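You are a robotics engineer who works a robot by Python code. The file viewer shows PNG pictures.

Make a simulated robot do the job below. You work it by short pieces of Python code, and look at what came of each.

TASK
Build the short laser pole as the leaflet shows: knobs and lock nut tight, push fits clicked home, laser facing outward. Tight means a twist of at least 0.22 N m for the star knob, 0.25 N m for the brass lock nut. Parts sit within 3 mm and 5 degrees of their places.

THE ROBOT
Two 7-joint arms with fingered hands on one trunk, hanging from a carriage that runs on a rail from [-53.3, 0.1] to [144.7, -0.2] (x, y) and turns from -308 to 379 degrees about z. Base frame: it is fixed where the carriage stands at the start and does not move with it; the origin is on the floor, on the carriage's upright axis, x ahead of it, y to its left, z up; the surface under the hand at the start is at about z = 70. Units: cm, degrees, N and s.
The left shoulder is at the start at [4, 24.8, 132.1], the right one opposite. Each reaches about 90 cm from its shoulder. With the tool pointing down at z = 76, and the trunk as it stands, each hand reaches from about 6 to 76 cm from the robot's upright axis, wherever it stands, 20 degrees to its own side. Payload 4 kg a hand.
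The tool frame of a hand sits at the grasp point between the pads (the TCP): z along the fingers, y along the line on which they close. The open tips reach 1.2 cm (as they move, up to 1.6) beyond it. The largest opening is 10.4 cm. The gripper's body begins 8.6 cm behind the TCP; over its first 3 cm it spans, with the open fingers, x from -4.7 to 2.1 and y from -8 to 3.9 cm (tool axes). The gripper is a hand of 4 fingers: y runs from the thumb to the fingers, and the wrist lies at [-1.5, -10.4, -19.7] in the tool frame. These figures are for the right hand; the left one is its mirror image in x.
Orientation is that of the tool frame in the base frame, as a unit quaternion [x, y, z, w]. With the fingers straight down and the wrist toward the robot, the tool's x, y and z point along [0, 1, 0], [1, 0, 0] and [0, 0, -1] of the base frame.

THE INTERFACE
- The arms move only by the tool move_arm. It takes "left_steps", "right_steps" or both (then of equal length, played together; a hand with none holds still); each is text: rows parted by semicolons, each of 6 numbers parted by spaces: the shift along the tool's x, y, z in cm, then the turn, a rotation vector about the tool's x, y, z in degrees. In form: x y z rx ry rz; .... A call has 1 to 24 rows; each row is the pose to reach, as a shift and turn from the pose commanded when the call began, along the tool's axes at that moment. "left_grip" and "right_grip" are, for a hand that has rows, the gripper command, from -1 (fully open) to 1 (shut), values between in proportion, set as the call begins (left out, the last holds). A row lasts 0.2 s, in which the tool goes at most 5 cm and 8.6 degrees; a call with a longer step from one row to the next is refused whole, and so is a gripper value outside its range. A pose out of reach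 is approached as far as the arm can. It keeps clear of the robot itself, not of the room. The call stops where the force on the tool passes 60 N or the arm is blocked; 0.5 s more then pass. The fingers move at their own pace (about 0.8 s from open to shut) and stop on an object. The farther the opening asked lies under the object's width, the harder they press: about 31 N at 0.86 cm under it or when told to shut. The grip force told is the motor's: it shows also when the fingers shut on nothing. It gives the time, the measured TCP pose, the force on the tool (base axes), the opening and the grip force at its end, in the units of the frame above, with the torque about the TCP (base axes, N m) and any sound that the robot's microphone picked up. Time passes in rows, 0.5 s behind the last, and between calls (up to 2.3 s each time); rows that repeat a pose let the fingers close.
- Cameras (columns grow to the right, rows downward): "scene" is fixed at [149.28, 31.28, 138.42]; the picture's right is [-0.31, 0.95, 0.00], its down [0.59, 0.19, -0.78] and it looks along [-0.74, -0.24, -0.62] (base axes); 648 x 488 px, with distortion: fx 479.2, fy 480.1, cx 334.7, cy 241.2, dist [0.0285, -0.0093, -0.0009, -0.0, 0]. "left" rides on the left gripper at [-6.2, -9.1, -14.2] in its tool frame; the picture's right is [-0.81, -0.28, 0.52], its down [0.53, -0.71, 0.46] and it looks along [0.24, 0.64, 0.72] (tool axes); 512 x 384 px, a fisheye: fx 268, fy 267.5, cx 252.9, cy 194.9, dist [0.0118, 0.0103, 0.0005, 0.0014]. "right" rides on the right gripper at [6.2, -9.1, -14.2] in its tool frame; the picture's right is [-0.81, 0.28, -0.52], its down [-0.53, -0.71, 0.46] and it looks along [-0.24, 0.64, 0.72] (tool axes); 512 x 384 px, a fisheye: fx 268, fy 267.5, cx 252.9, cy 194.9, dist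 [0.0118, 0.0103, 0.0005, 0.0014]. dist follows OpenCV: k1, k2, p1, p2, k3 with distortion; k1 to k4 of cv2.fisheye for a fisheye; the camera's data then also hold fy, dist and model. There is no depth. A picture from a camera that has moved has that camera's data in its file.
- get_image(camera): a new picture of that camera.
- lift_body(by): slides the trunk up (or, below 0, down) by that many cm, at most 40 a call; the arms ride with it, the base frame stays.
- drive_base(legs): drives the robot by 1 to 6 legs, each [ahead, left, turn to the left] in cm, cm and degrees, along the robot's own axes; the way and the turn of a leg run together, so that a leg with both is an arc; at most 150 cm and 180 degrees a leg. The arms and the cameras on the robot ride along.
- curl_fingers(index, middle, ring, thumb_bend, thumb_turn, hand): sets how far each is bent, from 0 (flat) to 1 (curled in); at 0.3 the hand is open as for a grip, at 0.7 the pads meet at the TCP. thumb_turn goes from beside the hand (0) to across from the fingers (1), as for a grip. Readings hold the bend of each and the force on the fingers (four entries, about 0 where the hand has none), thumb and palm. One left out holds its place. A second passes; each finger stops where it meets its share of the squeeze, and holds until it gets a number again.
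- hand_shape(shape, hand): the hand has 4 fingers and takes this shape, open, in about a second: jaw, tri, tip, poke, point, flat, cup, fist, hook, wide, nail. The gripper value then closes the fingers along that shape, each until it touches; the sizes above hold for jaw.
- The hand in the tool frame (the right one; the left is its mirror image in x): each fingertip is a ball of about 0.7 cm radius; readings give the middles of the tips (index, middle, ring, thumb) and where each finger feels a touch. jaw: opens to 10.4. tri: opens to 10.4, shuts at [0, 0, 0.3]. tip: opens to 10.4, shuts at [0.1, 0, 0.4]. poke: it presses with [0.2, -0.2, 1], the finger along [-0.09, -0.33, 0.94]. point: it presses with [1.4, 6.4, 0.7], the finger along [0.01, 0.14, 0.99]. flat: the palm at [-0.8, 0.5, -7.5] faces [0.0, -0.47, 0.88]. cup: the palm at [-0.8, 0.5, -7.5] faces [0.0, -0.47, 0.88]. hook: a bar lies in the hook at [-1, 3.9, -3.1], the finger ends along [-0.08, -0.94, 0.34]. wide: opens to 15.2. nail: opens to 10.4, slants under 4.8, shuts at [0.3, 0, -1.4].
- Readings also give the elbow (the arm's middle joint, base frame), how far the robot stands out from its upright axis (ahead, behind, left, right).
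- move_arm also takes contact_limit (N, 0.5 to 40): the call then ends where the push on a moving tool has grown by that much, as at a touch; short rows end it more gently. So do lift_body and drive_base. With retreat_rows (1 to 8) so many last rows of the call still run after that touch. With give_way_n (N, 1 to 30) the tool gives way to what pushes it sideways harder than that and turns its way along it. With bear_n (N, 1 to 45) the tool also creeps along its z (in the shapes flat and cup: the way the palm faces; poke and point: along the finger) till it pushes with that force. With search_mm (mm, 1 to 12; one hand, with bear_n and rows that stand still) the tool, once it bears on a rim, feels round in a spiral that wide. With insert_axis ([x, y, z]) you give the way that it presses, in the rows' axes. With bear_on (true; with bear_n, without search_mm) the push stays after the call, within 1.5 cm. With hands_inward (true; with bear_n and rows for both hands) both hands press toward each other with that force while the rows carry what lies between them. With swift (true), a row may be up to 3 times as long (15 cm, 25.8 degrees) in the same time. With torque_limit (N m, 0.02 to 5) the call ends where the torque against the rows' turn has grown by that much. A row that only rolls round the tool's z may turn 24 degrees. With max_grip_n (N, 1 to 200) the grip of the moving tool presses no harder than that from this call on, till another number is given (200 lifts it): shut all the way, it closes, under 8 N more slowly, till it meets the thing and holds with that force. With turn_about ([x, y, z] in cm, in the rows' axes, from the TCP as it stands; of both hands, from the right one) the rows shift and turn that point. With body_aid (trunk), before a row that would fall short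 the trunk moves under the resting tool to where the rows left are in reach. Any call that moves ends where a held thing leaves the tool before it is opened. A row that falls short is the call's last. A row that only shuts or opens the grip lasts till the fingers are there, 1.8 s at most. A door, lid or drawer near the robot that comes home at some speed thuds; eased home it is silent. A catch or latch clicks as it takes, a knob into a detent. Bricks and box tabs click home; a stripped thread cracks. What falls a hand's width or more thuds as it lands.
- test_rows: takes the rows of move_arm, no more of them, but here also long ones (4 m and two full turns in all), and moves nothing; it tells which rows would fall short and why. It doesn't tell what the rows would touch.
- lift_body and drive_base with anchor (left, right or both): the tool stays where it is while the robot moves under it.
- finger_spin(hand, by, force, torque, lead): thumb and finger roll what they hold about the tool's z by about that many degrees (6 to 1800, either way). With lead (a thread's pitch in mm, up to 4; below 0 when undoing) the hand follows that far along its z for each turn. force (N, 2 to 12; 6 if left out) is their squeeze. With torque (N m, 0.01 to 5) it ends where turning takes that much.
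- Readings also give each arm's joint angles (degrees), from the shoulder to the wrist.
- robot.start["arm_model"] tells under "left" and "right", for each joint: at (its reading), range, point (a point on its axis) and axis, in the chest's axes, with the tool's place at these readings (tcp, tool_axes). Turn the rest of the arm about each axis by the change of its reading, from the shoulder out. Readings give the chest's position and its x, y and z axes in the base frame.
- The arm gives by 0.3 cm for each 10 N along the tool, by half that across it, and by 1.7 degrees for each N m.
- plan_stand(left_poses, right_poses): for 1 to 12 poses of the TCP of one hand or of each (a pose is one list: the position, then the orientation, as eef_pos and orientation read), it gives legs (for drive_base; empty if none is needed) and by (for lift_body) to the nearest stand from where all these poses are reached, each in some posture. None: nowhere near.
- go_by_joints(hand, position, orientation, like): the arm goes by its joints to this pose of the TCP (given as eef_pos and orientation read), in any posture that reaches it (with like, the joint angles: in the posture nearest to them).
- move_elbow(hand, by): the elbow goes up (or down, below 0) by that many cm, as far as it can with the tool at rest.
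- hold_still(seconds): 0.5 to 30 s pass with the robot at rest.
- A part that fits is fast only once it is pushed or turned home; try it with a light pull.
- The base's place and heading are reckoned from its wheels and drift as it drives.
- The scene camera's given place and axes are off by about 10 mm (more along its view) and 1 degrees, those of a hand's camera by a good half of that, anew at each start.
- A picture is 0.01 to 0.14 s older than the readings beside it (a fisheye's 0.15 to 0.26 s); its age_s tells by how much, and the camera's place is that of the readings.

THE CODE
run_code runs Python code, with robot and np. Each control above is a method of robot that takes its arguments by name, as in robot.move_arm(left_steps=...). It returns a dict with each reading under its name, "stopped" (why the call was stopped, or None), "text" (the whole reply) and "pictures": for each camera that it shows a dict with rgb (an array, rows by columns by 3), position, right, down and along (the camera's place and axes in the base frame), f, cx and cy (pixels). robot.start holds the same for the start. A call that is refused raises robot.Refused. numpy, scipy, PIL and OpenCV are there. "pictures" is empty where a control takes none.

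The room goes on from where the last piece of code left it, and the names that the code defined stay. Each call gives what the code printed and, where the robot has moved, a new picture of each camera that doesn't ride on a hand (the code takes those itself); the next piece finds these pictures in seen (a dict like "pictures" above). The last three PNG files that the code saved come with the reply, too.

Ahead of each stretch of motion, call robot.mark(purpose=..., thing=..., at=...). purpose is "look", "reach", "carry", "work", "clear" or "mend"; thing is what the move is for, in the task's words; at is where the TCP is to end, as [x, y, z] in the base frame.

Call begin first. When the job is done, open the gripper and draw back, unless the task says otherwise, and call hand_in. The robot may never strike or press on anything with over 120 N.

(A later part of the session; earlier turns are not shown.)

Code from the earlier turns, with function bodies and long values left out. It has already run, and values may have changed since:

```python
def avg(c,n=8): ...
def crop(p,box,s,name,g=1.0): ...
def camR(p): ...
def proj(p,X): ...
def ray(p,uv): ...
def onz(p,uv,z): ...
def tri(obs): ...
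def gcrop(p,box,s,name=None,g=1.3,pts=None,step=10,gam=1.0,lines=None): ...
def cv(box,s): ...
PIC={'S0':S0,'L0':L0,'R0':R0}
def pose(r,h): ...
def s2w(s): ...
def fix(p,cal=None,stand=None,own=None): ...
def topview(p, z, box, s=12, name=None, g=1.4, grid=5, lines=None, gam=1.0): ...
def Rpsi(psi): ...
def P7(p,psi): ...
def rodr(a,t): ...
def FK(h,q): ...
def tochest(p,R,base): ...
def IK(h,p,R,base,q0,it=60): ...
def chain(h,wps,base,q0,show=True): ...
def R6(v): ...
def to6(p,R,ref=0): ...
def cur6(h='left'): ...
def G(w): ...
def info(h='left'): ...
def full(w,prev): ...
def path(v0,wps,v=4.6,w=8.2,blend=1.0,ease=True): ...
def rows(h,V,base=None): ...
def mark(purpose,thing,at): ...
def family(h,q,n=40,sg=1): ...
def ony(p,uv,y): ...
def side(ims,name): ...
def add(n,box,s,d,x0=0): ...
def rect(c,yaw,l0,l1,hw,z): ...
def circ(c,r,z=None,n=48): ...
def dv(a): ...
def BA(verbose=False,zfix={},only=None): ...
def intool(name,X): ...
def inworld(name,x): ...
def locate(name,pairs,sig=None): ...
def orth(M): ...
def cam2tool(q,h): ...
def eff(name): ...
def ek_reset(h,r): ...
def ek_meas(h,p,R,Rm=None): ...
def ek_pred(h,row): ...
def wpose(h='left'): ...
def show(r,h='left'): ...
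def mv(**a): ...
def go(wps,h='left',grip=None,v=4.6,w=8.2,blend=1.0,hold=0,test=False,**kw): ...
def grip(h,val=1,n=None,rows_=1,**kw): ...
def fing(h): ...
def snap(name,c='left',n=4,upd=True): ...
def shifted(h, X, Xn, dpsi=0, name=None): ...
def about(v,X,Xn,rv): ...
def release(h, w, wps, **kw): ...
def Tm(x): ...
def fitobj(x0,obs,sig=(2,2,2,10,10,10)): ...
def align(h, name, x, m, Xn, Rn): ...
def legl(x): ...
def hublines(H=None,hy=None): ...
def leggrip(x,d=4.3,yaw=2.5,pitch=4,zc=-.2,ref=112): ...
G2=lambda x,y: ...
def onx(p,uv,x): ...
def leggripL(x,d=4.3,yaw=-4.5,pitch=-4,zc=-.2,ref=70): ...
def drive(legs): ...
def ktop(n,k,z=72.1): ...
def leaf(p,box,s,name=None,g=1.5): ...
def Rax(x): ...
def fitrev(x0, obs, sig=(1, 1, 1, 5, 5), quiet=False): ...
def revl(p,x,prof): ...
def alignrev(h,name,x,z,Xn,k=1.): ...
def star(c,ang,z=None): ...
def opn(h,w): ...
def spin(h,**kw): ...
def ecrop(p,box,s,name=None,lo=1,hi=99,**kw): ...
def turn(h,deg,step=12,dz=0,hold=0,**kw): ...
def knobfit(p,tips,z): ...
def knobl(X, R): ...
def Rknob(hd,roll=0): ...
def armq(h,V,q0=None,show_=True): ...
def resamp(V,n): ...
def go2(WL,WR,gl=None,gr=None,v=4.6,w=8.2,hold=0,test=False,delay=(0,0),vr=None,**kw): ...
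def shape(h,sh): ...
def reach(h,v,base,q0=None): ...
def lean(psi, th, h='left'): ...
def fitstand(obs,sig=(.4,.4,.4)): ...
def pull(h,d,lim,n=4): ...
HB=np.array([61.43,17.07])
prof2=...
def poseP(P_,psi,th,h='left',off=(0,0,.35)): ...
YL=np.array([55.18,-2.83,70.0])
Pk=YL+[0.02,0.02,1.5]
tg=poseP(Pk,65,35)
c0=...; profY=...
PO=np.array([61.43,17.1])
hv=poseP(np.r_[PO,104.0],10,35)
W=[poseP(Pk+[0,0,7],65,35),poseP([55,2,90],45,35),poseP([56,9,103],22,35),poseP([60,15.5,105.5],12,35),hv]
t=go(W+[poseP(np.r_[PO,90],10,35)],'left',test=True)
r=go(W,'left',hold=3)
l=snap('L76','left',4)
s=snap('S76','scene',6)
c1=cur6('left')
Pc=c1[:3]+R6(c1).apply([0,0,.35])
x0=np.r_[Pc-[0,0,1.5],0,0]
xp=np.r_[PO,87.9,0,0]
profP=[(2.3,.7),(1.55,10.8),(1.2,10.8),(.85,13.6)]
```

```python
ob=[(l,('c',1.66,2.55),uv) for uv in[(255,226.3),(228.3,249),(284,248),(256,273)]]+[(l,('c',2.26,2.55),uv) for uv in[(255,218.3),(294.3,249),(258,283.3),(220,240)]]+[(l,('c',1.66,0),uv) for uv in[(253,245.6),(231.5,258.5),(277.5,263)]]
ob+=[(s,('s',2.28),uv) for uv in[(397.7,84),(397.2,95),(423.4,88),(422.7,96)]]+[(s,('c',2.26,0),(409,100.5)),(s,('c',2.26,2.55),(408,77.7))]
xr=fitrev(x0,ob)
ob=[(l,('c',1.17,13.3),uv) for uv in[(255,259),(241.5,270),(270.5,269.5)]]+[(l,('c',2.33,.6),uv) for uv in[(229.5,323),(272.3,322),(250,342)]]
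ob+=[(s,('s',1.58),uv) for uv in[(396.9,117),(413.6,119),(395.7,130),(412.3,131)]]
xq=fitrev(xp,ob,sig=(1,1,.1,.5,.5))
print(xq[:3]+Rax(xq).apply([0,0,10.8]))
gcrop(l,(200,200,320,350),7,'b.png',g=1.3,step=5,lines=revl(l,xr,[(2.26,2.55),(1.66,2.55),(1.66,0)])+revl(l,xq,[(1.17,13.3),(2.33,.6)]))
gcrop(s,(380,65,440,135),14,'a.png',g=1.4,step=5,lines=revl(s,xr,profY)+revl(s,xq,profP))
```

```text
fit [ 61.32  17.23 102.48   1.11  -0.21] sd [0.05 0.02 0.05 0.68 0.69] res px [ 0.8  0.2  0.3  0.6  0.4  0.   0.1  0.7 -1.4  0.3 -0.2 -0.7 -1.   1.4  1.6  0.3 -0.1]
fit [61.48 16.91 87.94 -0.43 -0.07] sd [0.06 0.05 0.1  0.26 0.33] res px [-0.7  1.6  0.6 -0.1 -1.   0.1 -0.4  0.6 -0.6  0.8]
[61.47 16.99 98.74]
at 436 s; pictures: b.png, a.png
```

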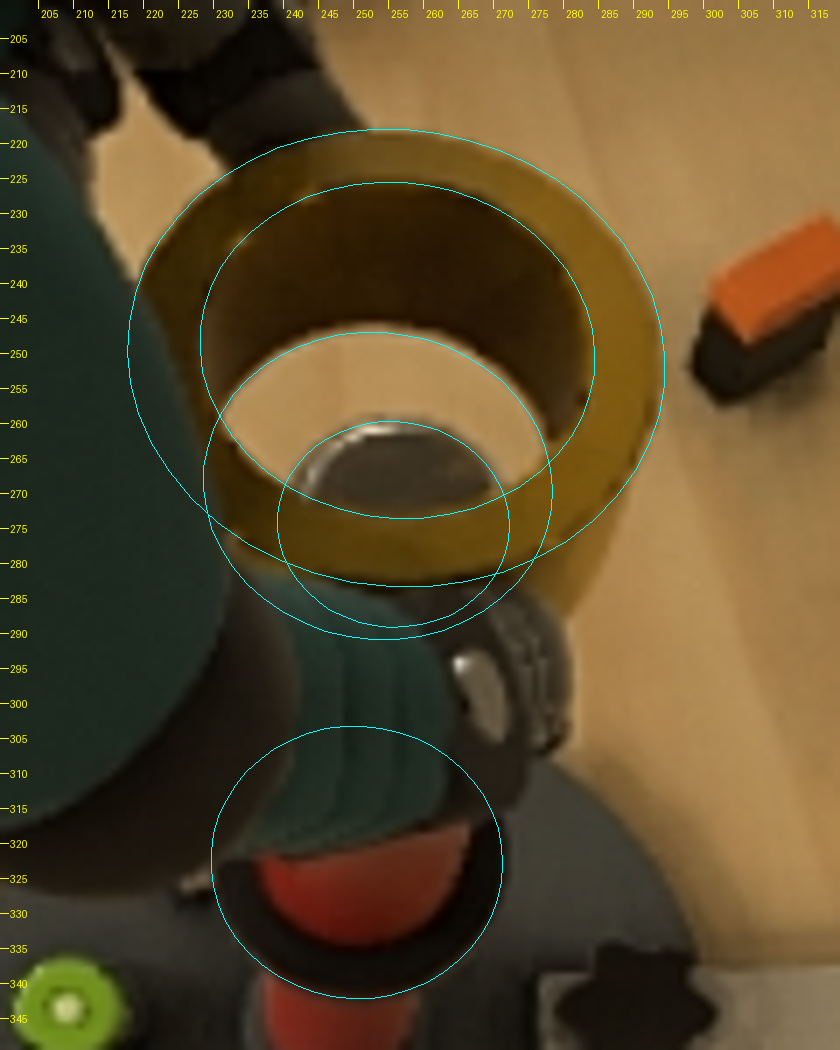

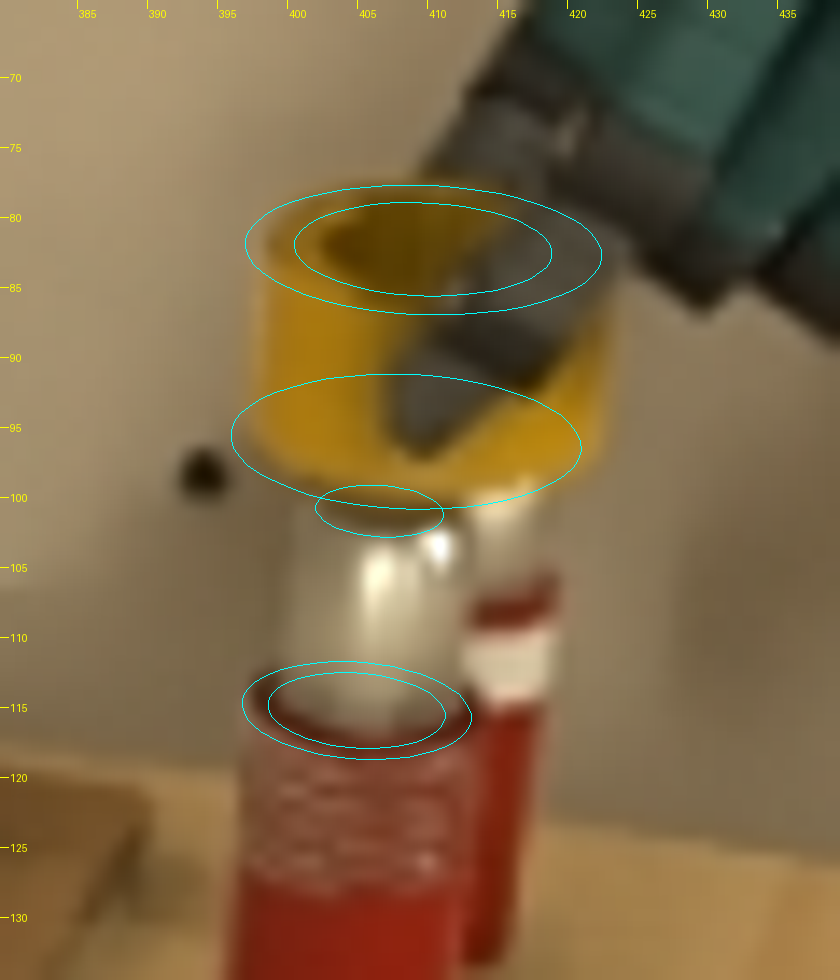

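```python
Xn=np.array([61.47,17.0,102.3])
tg=alignrev('left','L76',xr,0,Xn,k=1.0); print(tg, tg-cur6('left'))
V=[tg-np.array([0,0,d,0,0,0]) for d in np.r_[0.3,np.arange(0.75,11.3,0.48)]]; print(len(V))
r=mv(left_steps=rows('left',V),contact_limit=4); show(r,'left'); fing('left')
l=snap('L77','left',4); s=snap('S77','scene',6); c1=cur6('left')
gcrop(l,(180,130,340,330),5,'b.png',g=1.3,step=10)
gcrop(s,(370,75,470,185),9,'a.png',g=1.4,step=10)
```

```text
[ 61.56  17.23 104.12  10.2  -35.64  -5.92] [ 0.15 -0.19 -0.18  0.13 -1.1   0.16]
23
t 438.4 stop: stopped in row 10 (left hand): the force on the tool changed by as much as was asked; the commanded pose now lies on the row's line, as far along as the tool got | est [ 61.82  17.26 100.52  10.33 -35.55  -5.86] meas [ 61.82  17.26 100.52  10.33 -35.55  -5.86] F [0.6, 0.3, 0.2] T [0.02, 0.01, -0.01] w 3.87 gf 9.9
    {'stopped in row 10 (left hand)': "the force on the tool changed by as much as was asked; the commanded pose now lies on the row's line, as far along as the tool got"}
   tips [[0.08, 2.51, 0.39], [0.92, -0.31, -5.9], [2.53, -0.46, -6.57], [0.04, -2.68, 0.29]] ff [9.1, 0.0, 0.0, 0.0, 9.0, 0.1] touch [[0.01, 2.25, 0.42], None, None, [0.09, -2.18, 0.34]]
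at 438 s; pictures: scene, b.png, a.png
```

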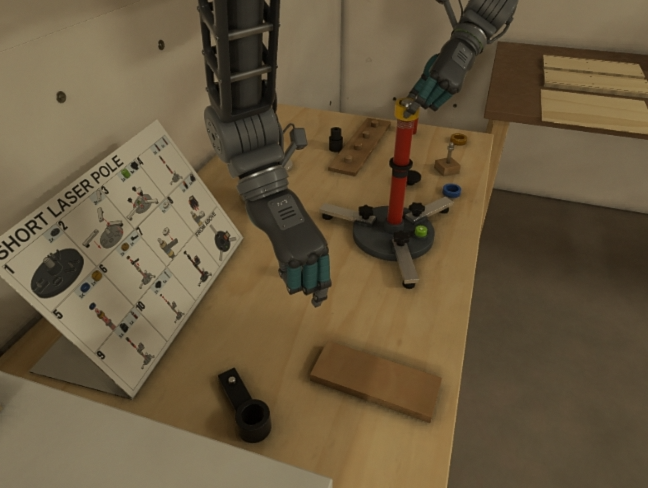

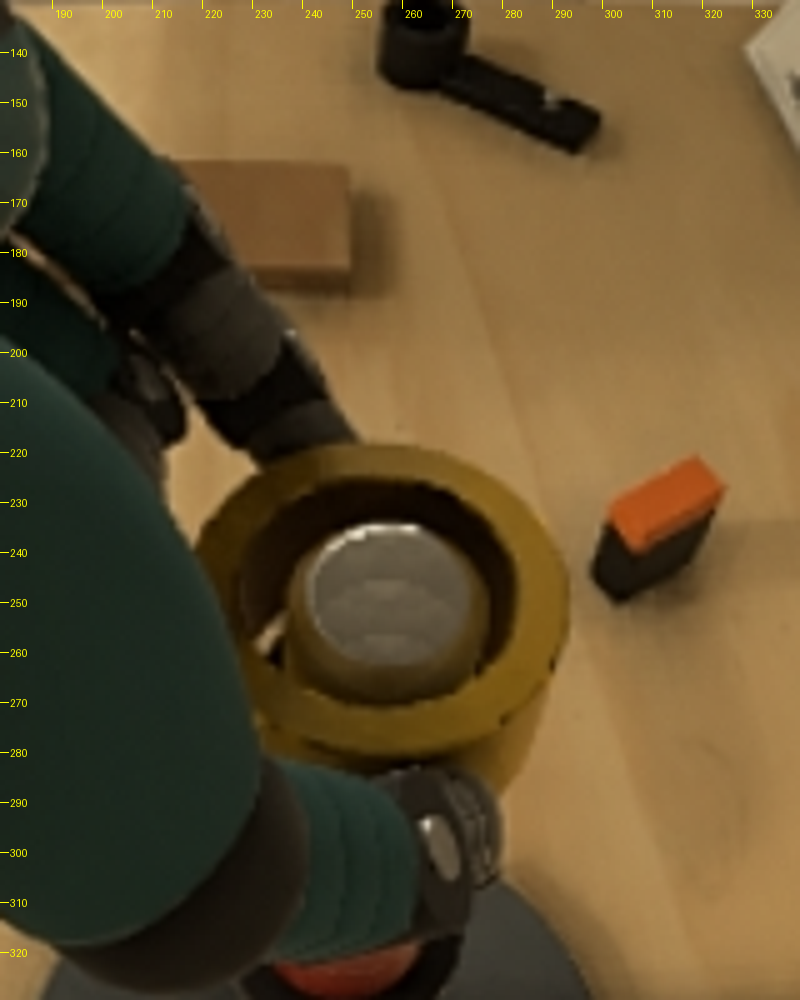

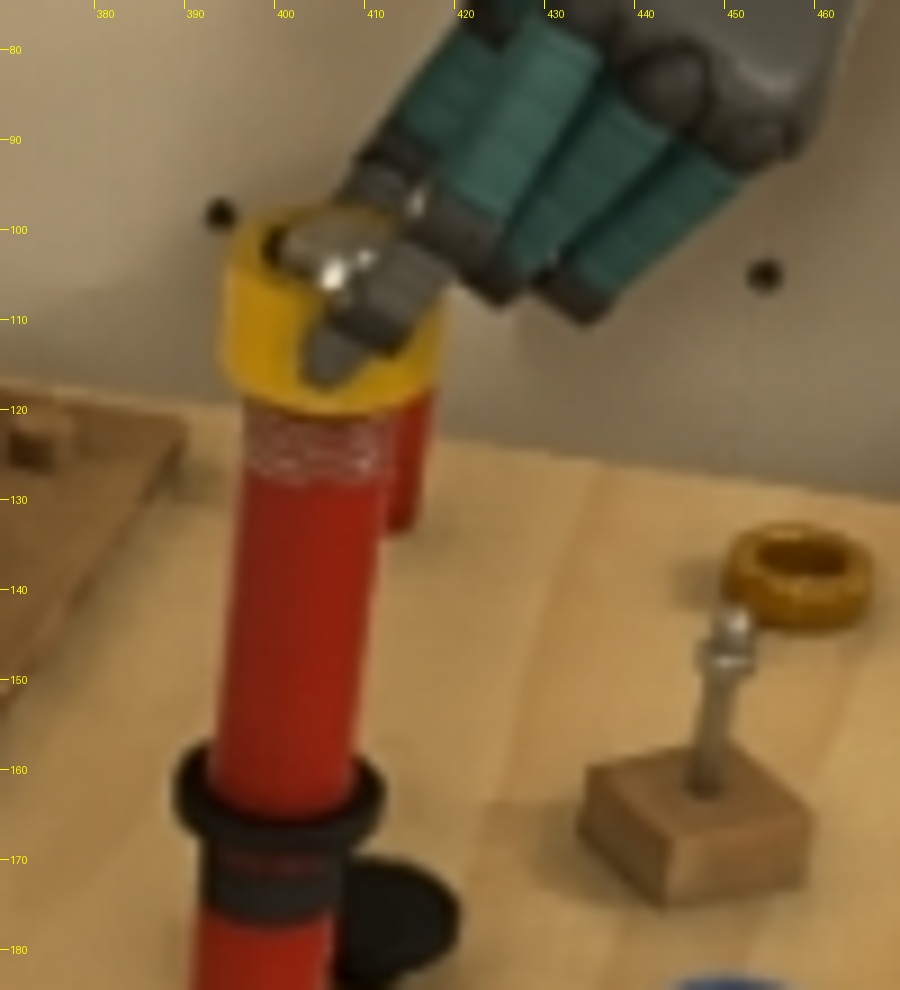

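```python
d=onz(l,np.array([(257.5,248)]),101.5)-onz(l,np.array([(255.3,247.8)]),101.25); print(d)
c1=cur6('left'); tg=c1+np.r_[d[0],d[1],0,0,0,0]
V=[tg+[0,0,.08,0,0,0]]+[tg-np.array([0,0,d_,0,0,0]) for d_ in np.r_[0.15,np.linspace(0.45,10.3,22)]]; print(len(V))
r=mv(left_steps=rows('left',V),contact_limit=5); show(r,'left'); fing('left')
l=snap('L78','left',4); s=snap('S78','scene',6); c1=cur6('left')
gcrop(l,(180,110,340,310),5,'b.png',g=1.3,step=10)
gcrop(s,(370,75,470,185),9,'a.png',g=1.4,step=10)
```

```text
[-0.17 -0.09  0.25]
24
t 439.8 stop: stopped in row 4 (left hand): the force on the tool changed by as much as was asked; the commanded pose now lies on the row's line, as far along as the tool got | est [ 61.38  17.25 100.54  10.41 -35.43  -5.96] meas [ 61.38  17.25 100.54  10.41 -35.43  -5.96] F [-0.3, 0.1, 0.6] T [0.01, -0.02, 0.0] w 3.92 gf 10.1
    {'stopped in row 4 (left hand)': "the force on the tool changed by as much as was asked; the commanded pose now lies on the row's line, as far along as the tool got"}
   tips [[0.08, 2.51, 0.39], [0.92, -0.31, -5.9], [2.53, -0.46, -6.57], [0.07, -2.74, 0.3]] ff [9.0, 0.1, 0.2, 0.1, 9.0, 0.0] touch [[0.04, 2.09, 0.36], None, None, [0.05, -2.29, 0.27]]
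at 440 s; pictures: scene, b.png, a.png
```

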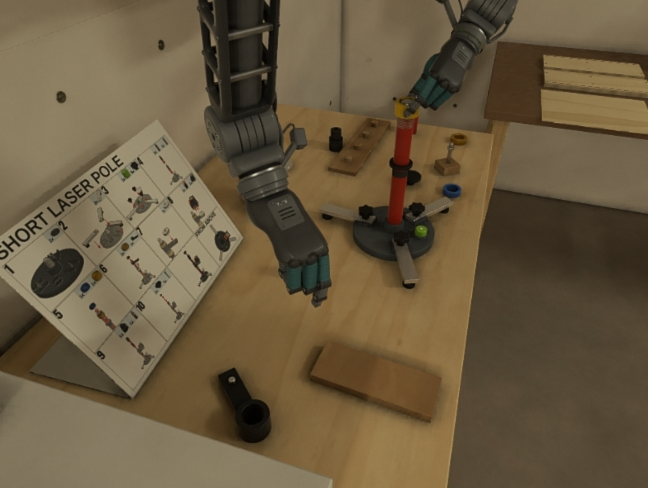

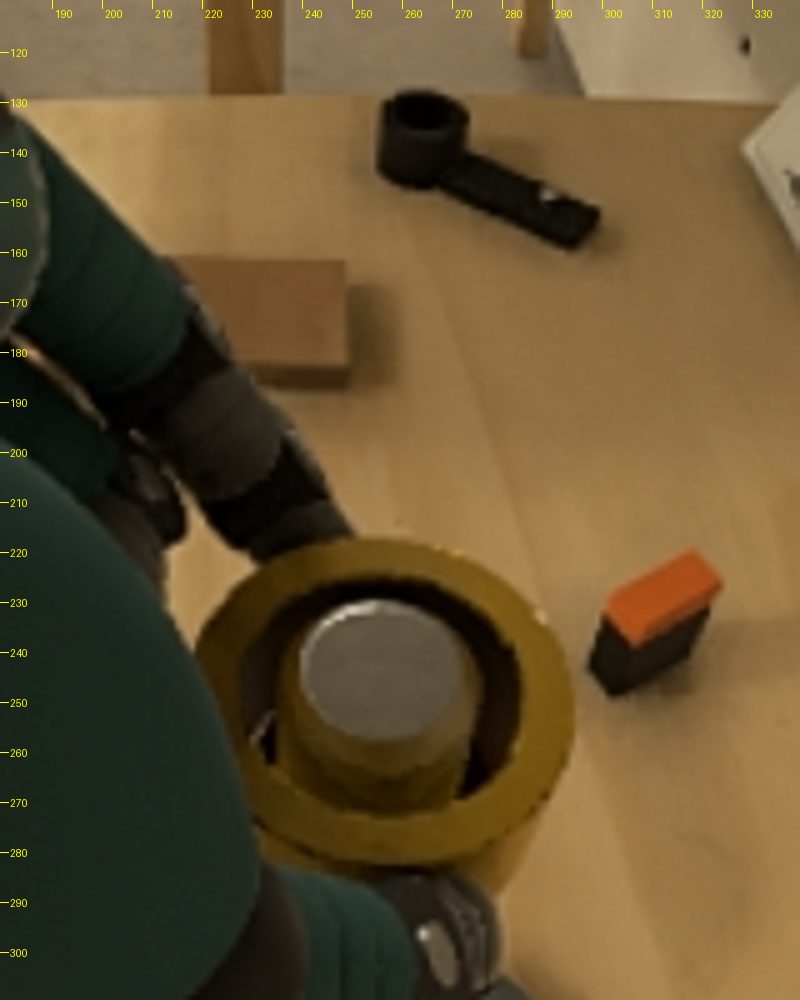

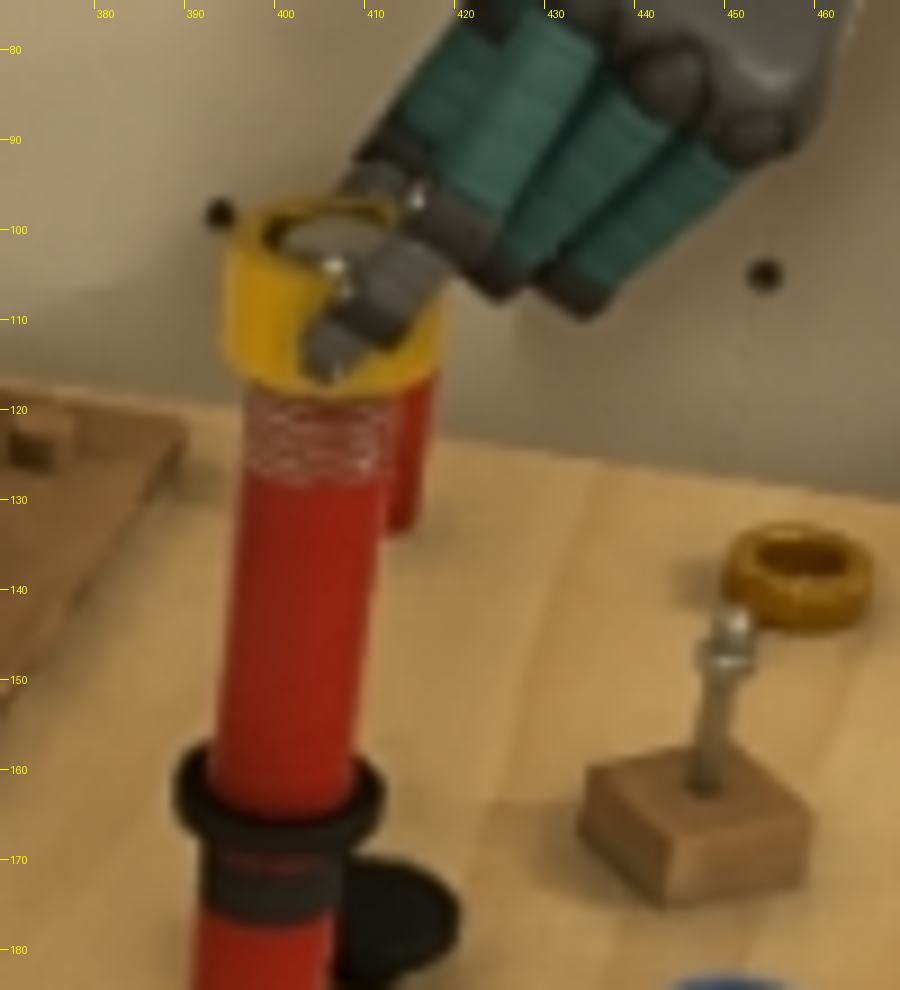

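```python
l=snap('L78','left',8,upd=False); s=snap('S78','scene',10)
gcrop(l,(215,210,300,295),11,'b.png',g=1.8,gam=0.7,step=5)
gcrop(s,(385,88,430,133),20,'a.png',g=1.5,gam=0.8,step=5)
l7=fix(PIC['L77']); gcrop(l7,(215,210,300,295),11,'c.png',g=1.8,gam=0.7,step=5)
```

```text
at 440 s; pictures: b.png, a.png, c.png
```

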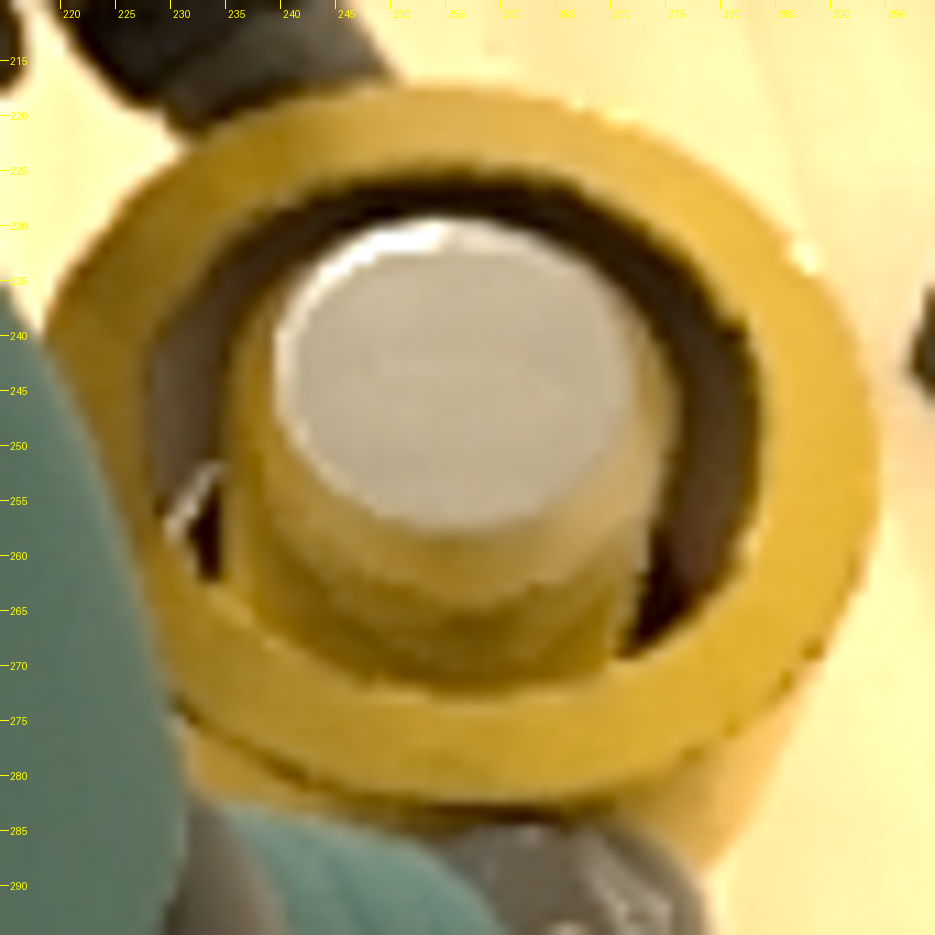

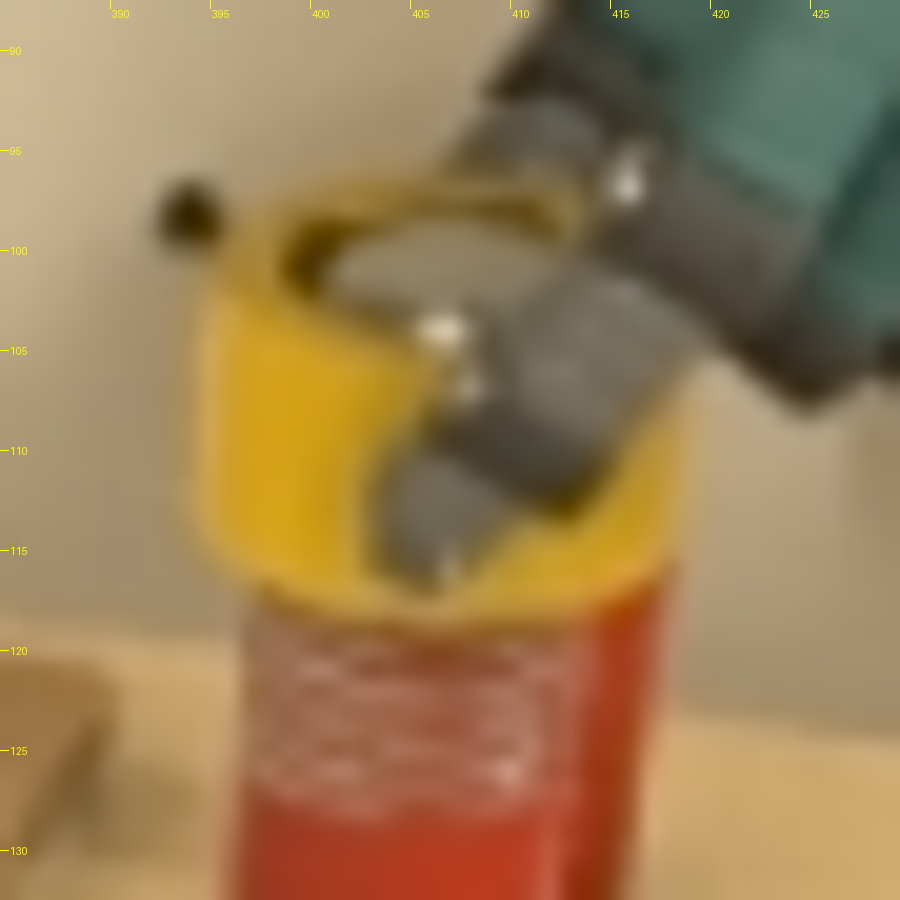

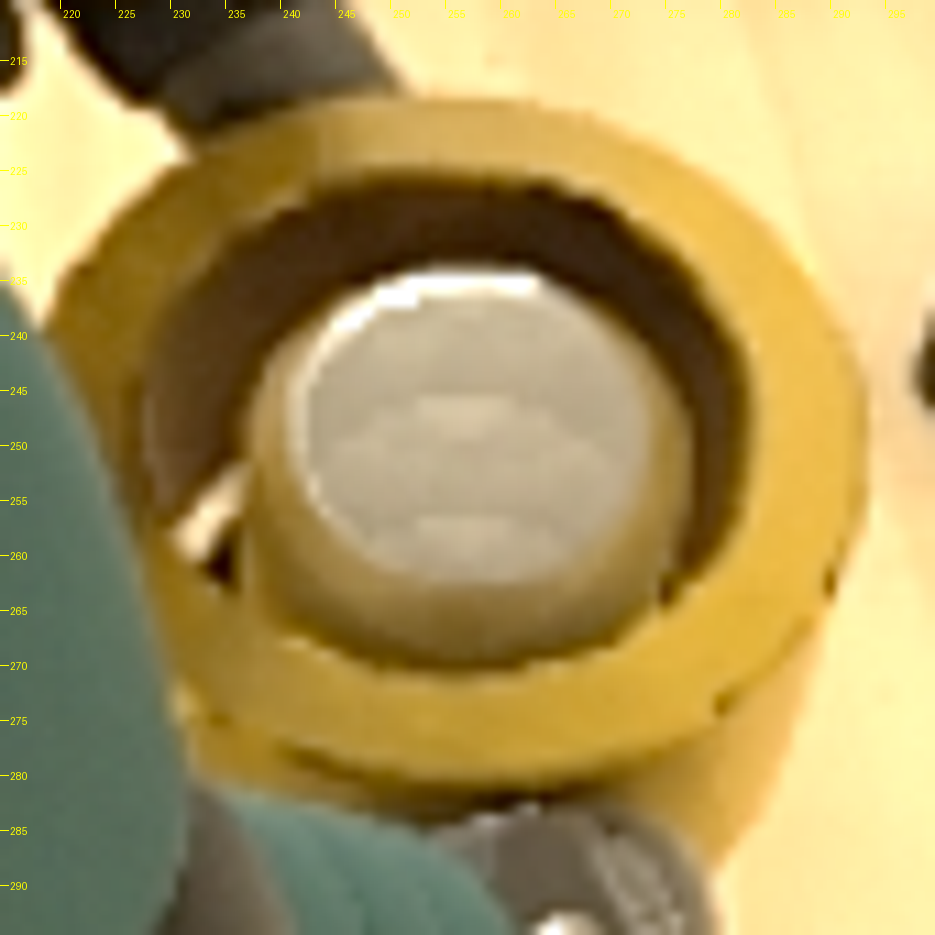

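```python
ob=[(l,('c',1.66,2.55),uv) for uv in[(255,225.2),(227.6,247),(283.7,248),(256,272.5),(236,230.5),(277,232.5),(276,267),(238,267.5)]]+[(l,('c',2.28,2.55),uv) for uv in[(255,217.3),(294.5,251),(258,282.5),(219.3,238),(232,223),(280,224)]]+[(l,('c',1.66,0),uv) for uv in[(229.7,256.5),(234,251)]]+[(l,('s',2.28),uv) for uv in[(288,270),(285.3,277)]]
ob+=[(s,('s',2.24),uv) for uv in[(394.7,103),(394.1,112),(419,108),(418.5,114)]]+[(s,('c',2.24,0),(406.5,118.9)),(s,('c',2.24,2.55),(406,96.4))]
xr=fitrev(np.r_[61.4,17,98.7,0,0],ob)
ob=[(l,('c',.93,13.6),uv) for uv in[(255.5,230.3),(240,243),(272.3,244),(256,257.7)]]+[(l,('s',1.22),uv) for uv in[(234.8,248),(234.8,260),(275.6,246),(271.8,265)]]+[(l,('c',1.58,10.8),uv) for uv in[(231,258.5),(234.3,253.8)]]
ob+=[(s,('s',1.56),uv) for uv in[(396.7,120),(413.6,121),(395.8,130),(412.3,131)]]+[(s,('c',.93,13.6),(406.5,98.7))]
xq=fitrev(xp,ob,sig=(1,1,.2,.3,.3))
top=xq[:3]+Rax(xq).apply([0,0,10.8]); print(top, top-xr[:3])
```

```text
fit [61.35 17.09 98.9   2.56  0.04] sd [0.05 0.03 0.05 0.8  0.72] res px [ 0.6  0.   0.4  0.3  0.1 -1.  -0.1 -0.9  0.6 -0.   0.6  0.8  0.7 -1.2  0.1 -0.5 -0.7 -0.2 -0.3 -0.1  0.8  0.8  0.3 -0.2]
fit [61.46 17.02 88.03  0.14  0.12] sd [0.08 0.06 0.07 0.27 0.29] res px [-0.4  0.1 -0.4 -0.  -0.  -0.1 -0.8 -0.2  0.3  0.4 -0.4  0.9 -0.4  0.7  0.1]
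[61.49 17.   98.83] [ 0.13 -0.1  -0.07]
at 440 s; pictures: none, as the robot has not moved
```

```python
tg=alignrev('left','L78',xr,0,np.r_[top[:2]+[0,-0.02],xr[2]],k=1.0); print(tg-cur6('left'))
V=[tg+[0,0,.2,0,0,0],tg+[0,0,.12,0,0,0]]+[tg-np.array([0,0,d_,0,0,0]) for d_ in np.r_[0.12,np.linspace(0.45,10.35,21)]]; print(len(V))
r=mv(left_steps=rows('left',V),contact_limit=6); show(r,'left'); fing('left')
l=snap('L79','left',4); s=snap('S79','scene',6); c1=cur6('left')
gcrop(l,(180,110,340,310),5,'b.png',g=1.3,step=10)
gcrop(s,(370,75,470,185),9,'a.png',g=1.4,step=10)
```

```text
[ 0.13 -0.04 -0.01  0.12 -2.55 -0.09]
24
t 444.9 stop: None | est [ 61.62  17.2   90.25  10.51 -38.07  -6.1 ] meas [ 61.71  17.24  90.32  10.58 -38.16  -6.11] F [-0.6, 2.0, 3.7] T [0.01, -0.06, -0.03] w 3.89 gf 9.4
   tips [[0.08, 2.51, 0.39], [0.92, -0.31, -5.9], [2.53, -0.46, -6.57], [-0.05, -2.86, 0.32]] ff [9.5, 0.0, 0.1, 0.0, 10.1, 0.0] touch [[0.03, 2.06, 0.42], None, None, [-0.03, -2.31, 0.27]]
at 445 s; pictures: scene, b.png, a.png
```

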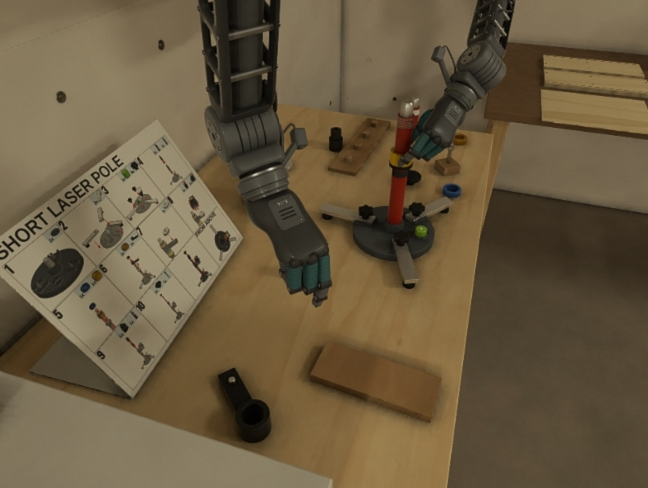

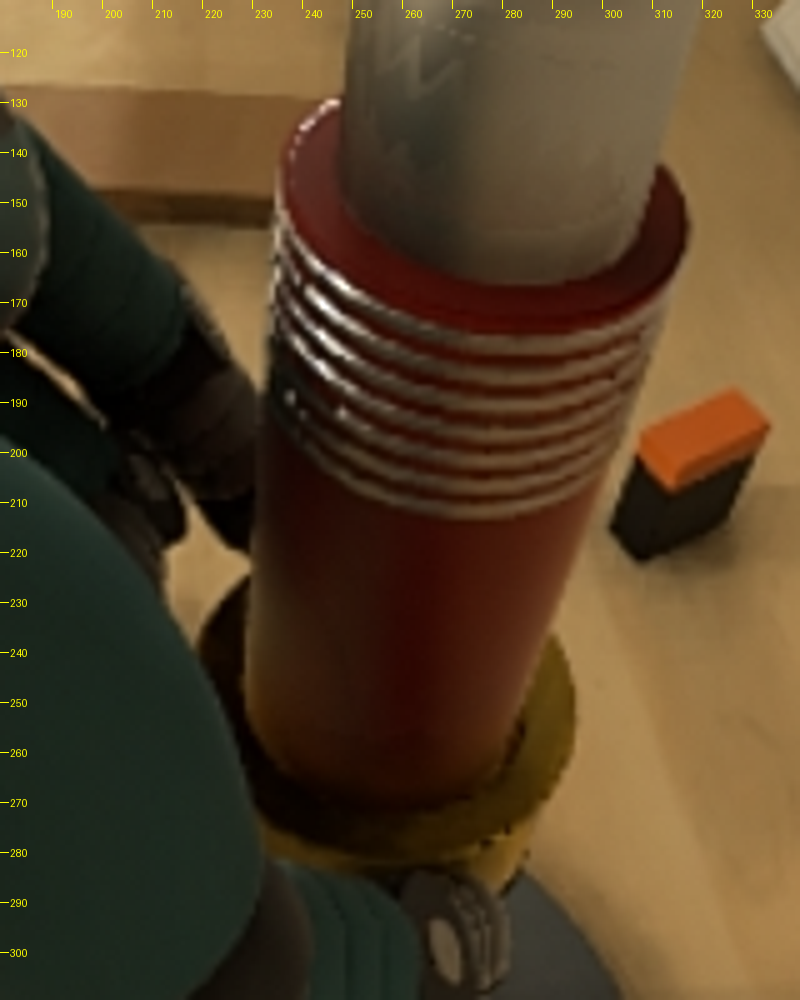

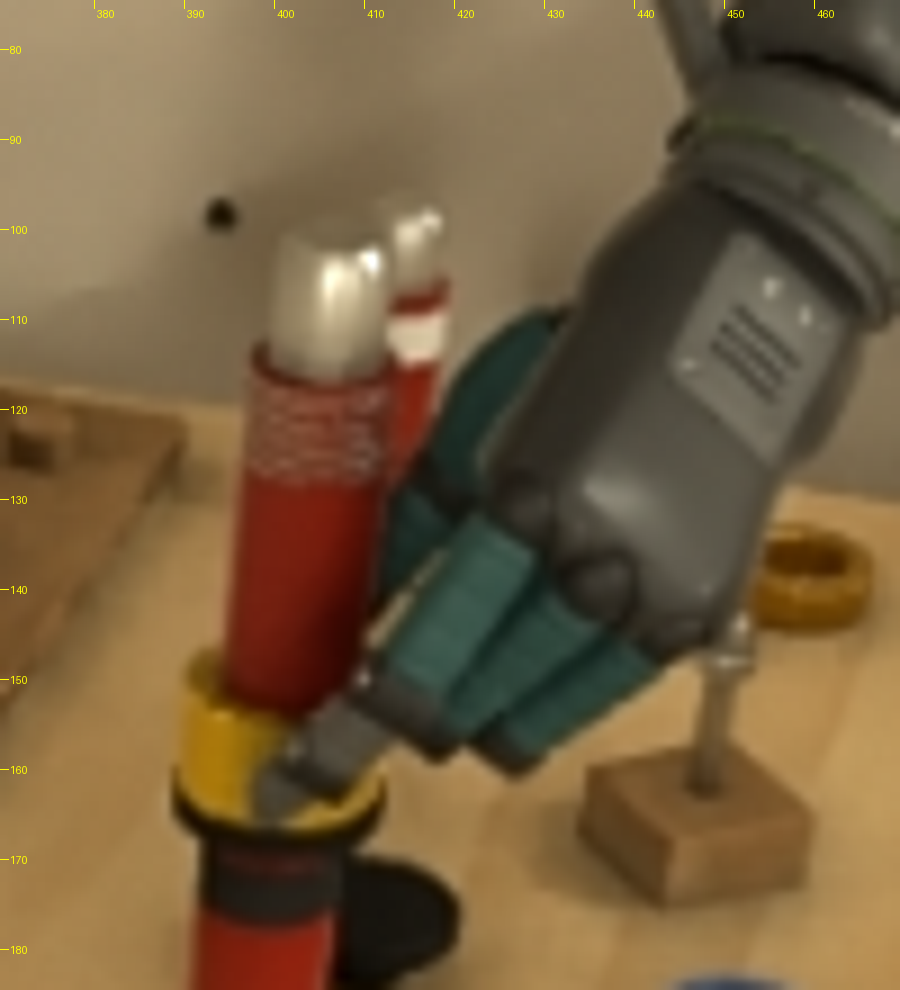

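```python
mark('work','yellow sleeve',[61.6,17.2,90.1])
c1=cur6('left'); V=[c1-np.array([0,0,d_,0,0,0]) for d_ in (0.1,0.2,0.3)]
r=mv(left_steps=rows('left',V),contact_limit=7); show(r,'left'); fing('left')
s=snap('S80','scene',8)
gcrop(s,(380,135,430,185),18,'a.png',g=1.4,step=5)
```

```text
t 445.6 stop: None | est [ 61.6   17.21  90.05  10.54 -38.1   -6.14] meas [ 61.6   17.26  90.25  10.5  -38.18  -6.25] F [-1.1, 3.1, 9.1] T [0.0, -0.02, 0.0] w 4.0 gf 10.2
   tips [[0.02, 2.33, 0.34], [0.92, -0.31, -5.9], [2.53, -0.46, -6.57], [-0.06, -2.86, 0.35]] ff [9.2, 0.0, 0.0, 0.0, 10.2, 0.0] touch [[-0.03, 2.07, 0.3], None, None, [-0.07, -2.42, 0.32]]
at 446 s; pictures: scene, a.png
```

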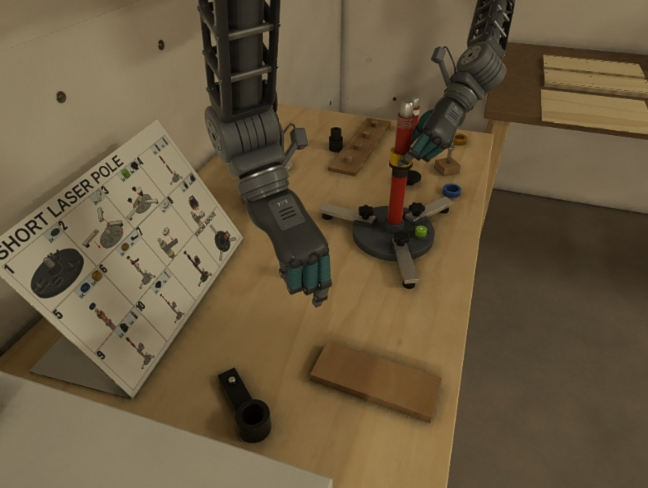

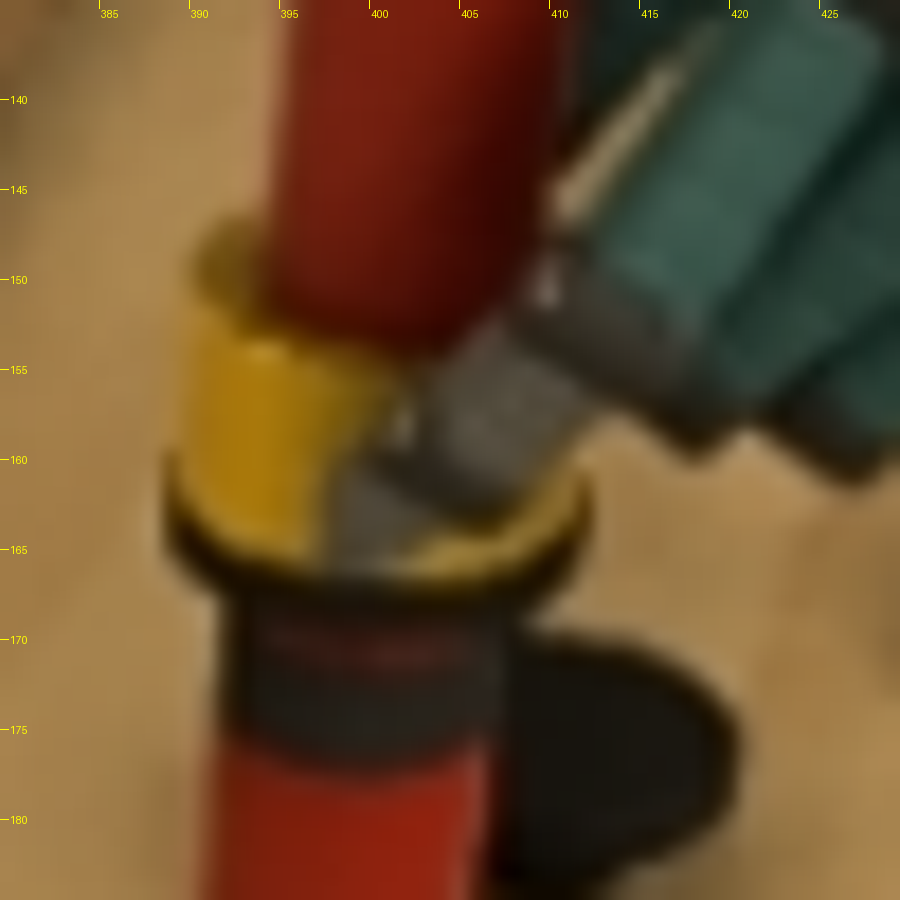

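```python
BL=np.array([39.68,27.5,70.0])
c0=cur6('left'); mark('clear','yellow sleeve',c0[:3]+[0,5,4])
r=opn('left',6.0)
mark('reach','blue ring',[39.7,27.7,71.2])
zl=R6(c0).apply([0,0,1])
W=[np.r_[c0[:3]+[-1.0,7.5,2.5],c0[3:]],poseP([52,28,88],10,35),poseP([41,27.7,79],10,35),poseP(BL+[0,0,4.8],10,35)]
t=go(W,'left',test=True)
if 'every row' in t:
    r=go(W,'left',hold=2,blend=.8)
    l=snap('L81','left',4); s=snap('S81','scene',6); print(cur6('left'))
    profB=[(2.28,0),(2.28,1.45),(1.66,1.45),(1.66,0)]
    u,v=proj(l,BL+[0,0,1])[0].round().astype(int)
    gcrop(l,(u-50,v-50,u+50,v+50),9,'b.png',g=1.3,step=5,lines=revl(l,np.r_[BL,0,0],profB))
    gcrop(s,(380,135,430,185),14,'a.png',g=1.4,step=5)
```

```text
t 447.8 stop: None | est [ 61.6   17.22  90.11  10.54 -38.11  -6.16] meas [ 61.61  17.25  90.33  10.5  -38.18  -6.25] F [-0.54, 0.31, 0.64] T [-0.01, 0.0, -0.02] w 5.86 gf 0.1
9 rows: every row is in reach
t 450.2 stop: None | est [ 39.62  27.55  75.    10.09 -34.56  -6.19] meas [ 39.55  27.36  74.86   9.87 -34.42  -6.03] F [-0.07, 0.2, -0.34] T [-0.03, 0.05, 0.04] w 5.85 gf 0.0
[ 39.59  27.5   74.98  10.12 -34.57  -6.17]
at 450 s; pictures: scene, b.png, a.png
```

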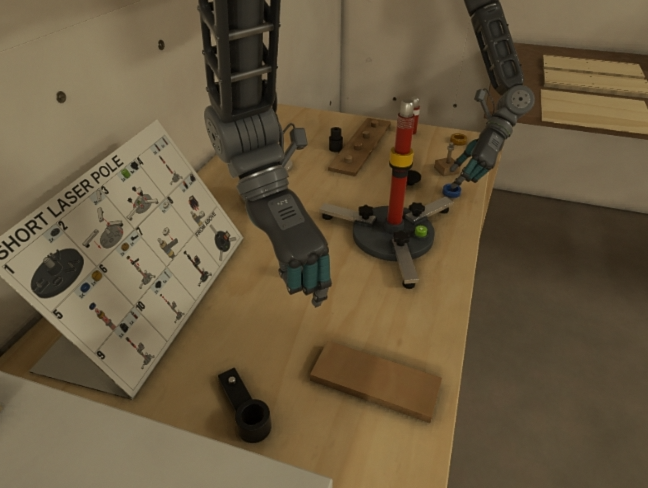

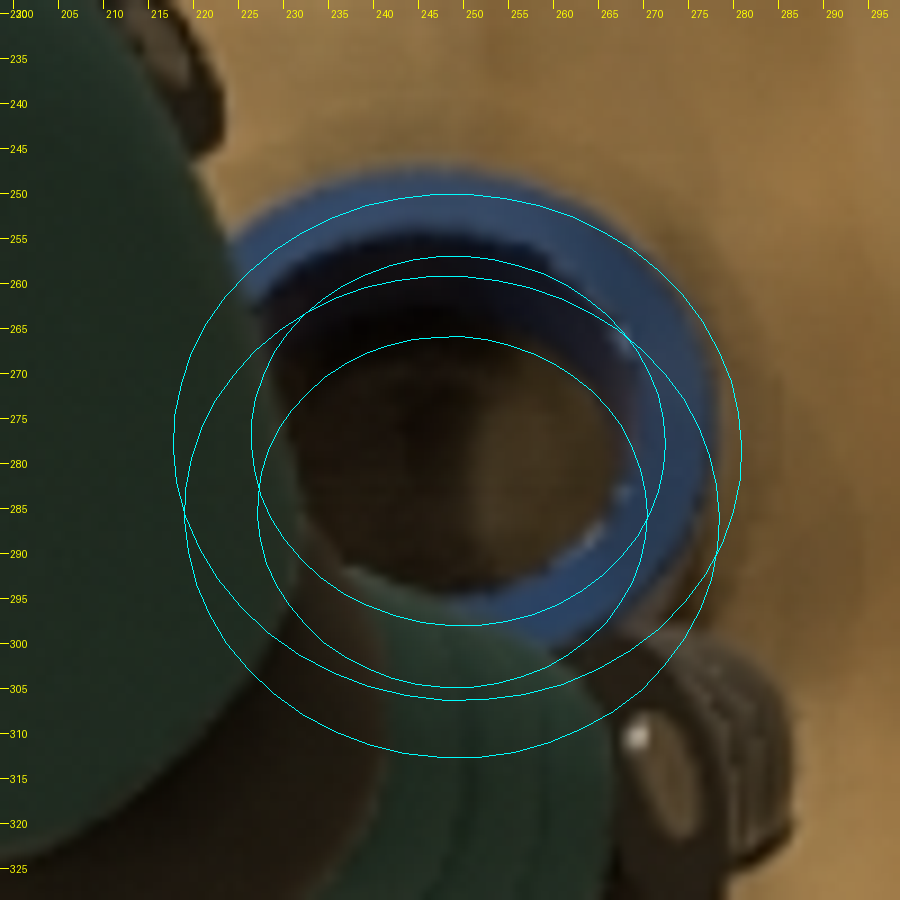

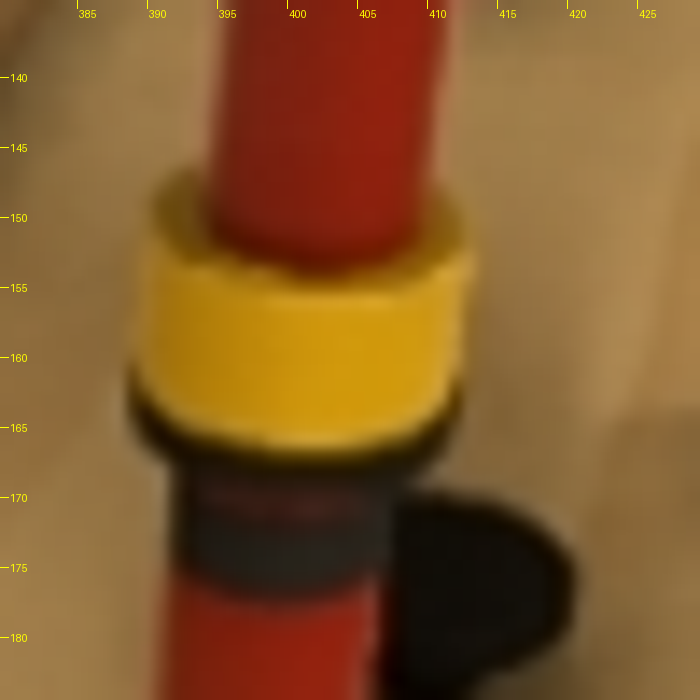

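```python
cB=onz(l,proj(l,BL+[0,0,1.45])+[-2.8,-3.1],71.45); print(cB)
Pk=np.r_[cB[:2],70.88]
r=go([poseP(Pk+[0,0,2.2],10,35),poseP(Pk,10,35)],'left',v=1.1,hold=1)
if not r['stopped']:
    grip('left',1,10)
    l=snap('L82','left',4); c0=cur6('left'); print(c0)
    u,v=proj(l,Pk)[0].round().astype(int)
    gcrop(l,(u-55,v-55,u+55,v+55),8,'b.png',g=1.5,step=5,lines=revl(l,np.r_[cB[:2],70,0,0],profB))
```

```text
[39.95 27.68 71.45]
t 451.4 stop: None | est [ 39.93  27.92  71.18   9.96 -34.44  -6.06] meas [ 40.    28.02  71.22   9.87 -34.42  -6.03] F [-0.3, -0.5, 1.5] T [0.0, 0.04, 0.02] w 5.84 gf 0.0
t 452.1 stop: None | est [ 39.94  27.95  71.19   9.93 -34.43  -6.03] meas [ 39.98  28.03  71.24   9.87 -34.44  -5.87] F [-0.1, -0.06, 2.41] T [0.01, -0.01, 0.04] w 4.95 gf 0.0
   tips [[-0.04, 2.89, 0.4], [0.88, -0.48, -4.68], [2.49, -0.71, -5.46], [-0.12, -3.28, 0.37]] ff [1.1, 0.0, 0.0, 0.0, 2.0, 0.0] touch [[0.51, 3.11, 1.08], None, None, [0.46, -3.56, 1.12]]
[ 39.93  27.96  71.21   9.94 -34.42  -6.  ]
at 452 s; pictures: scene, b.png
```

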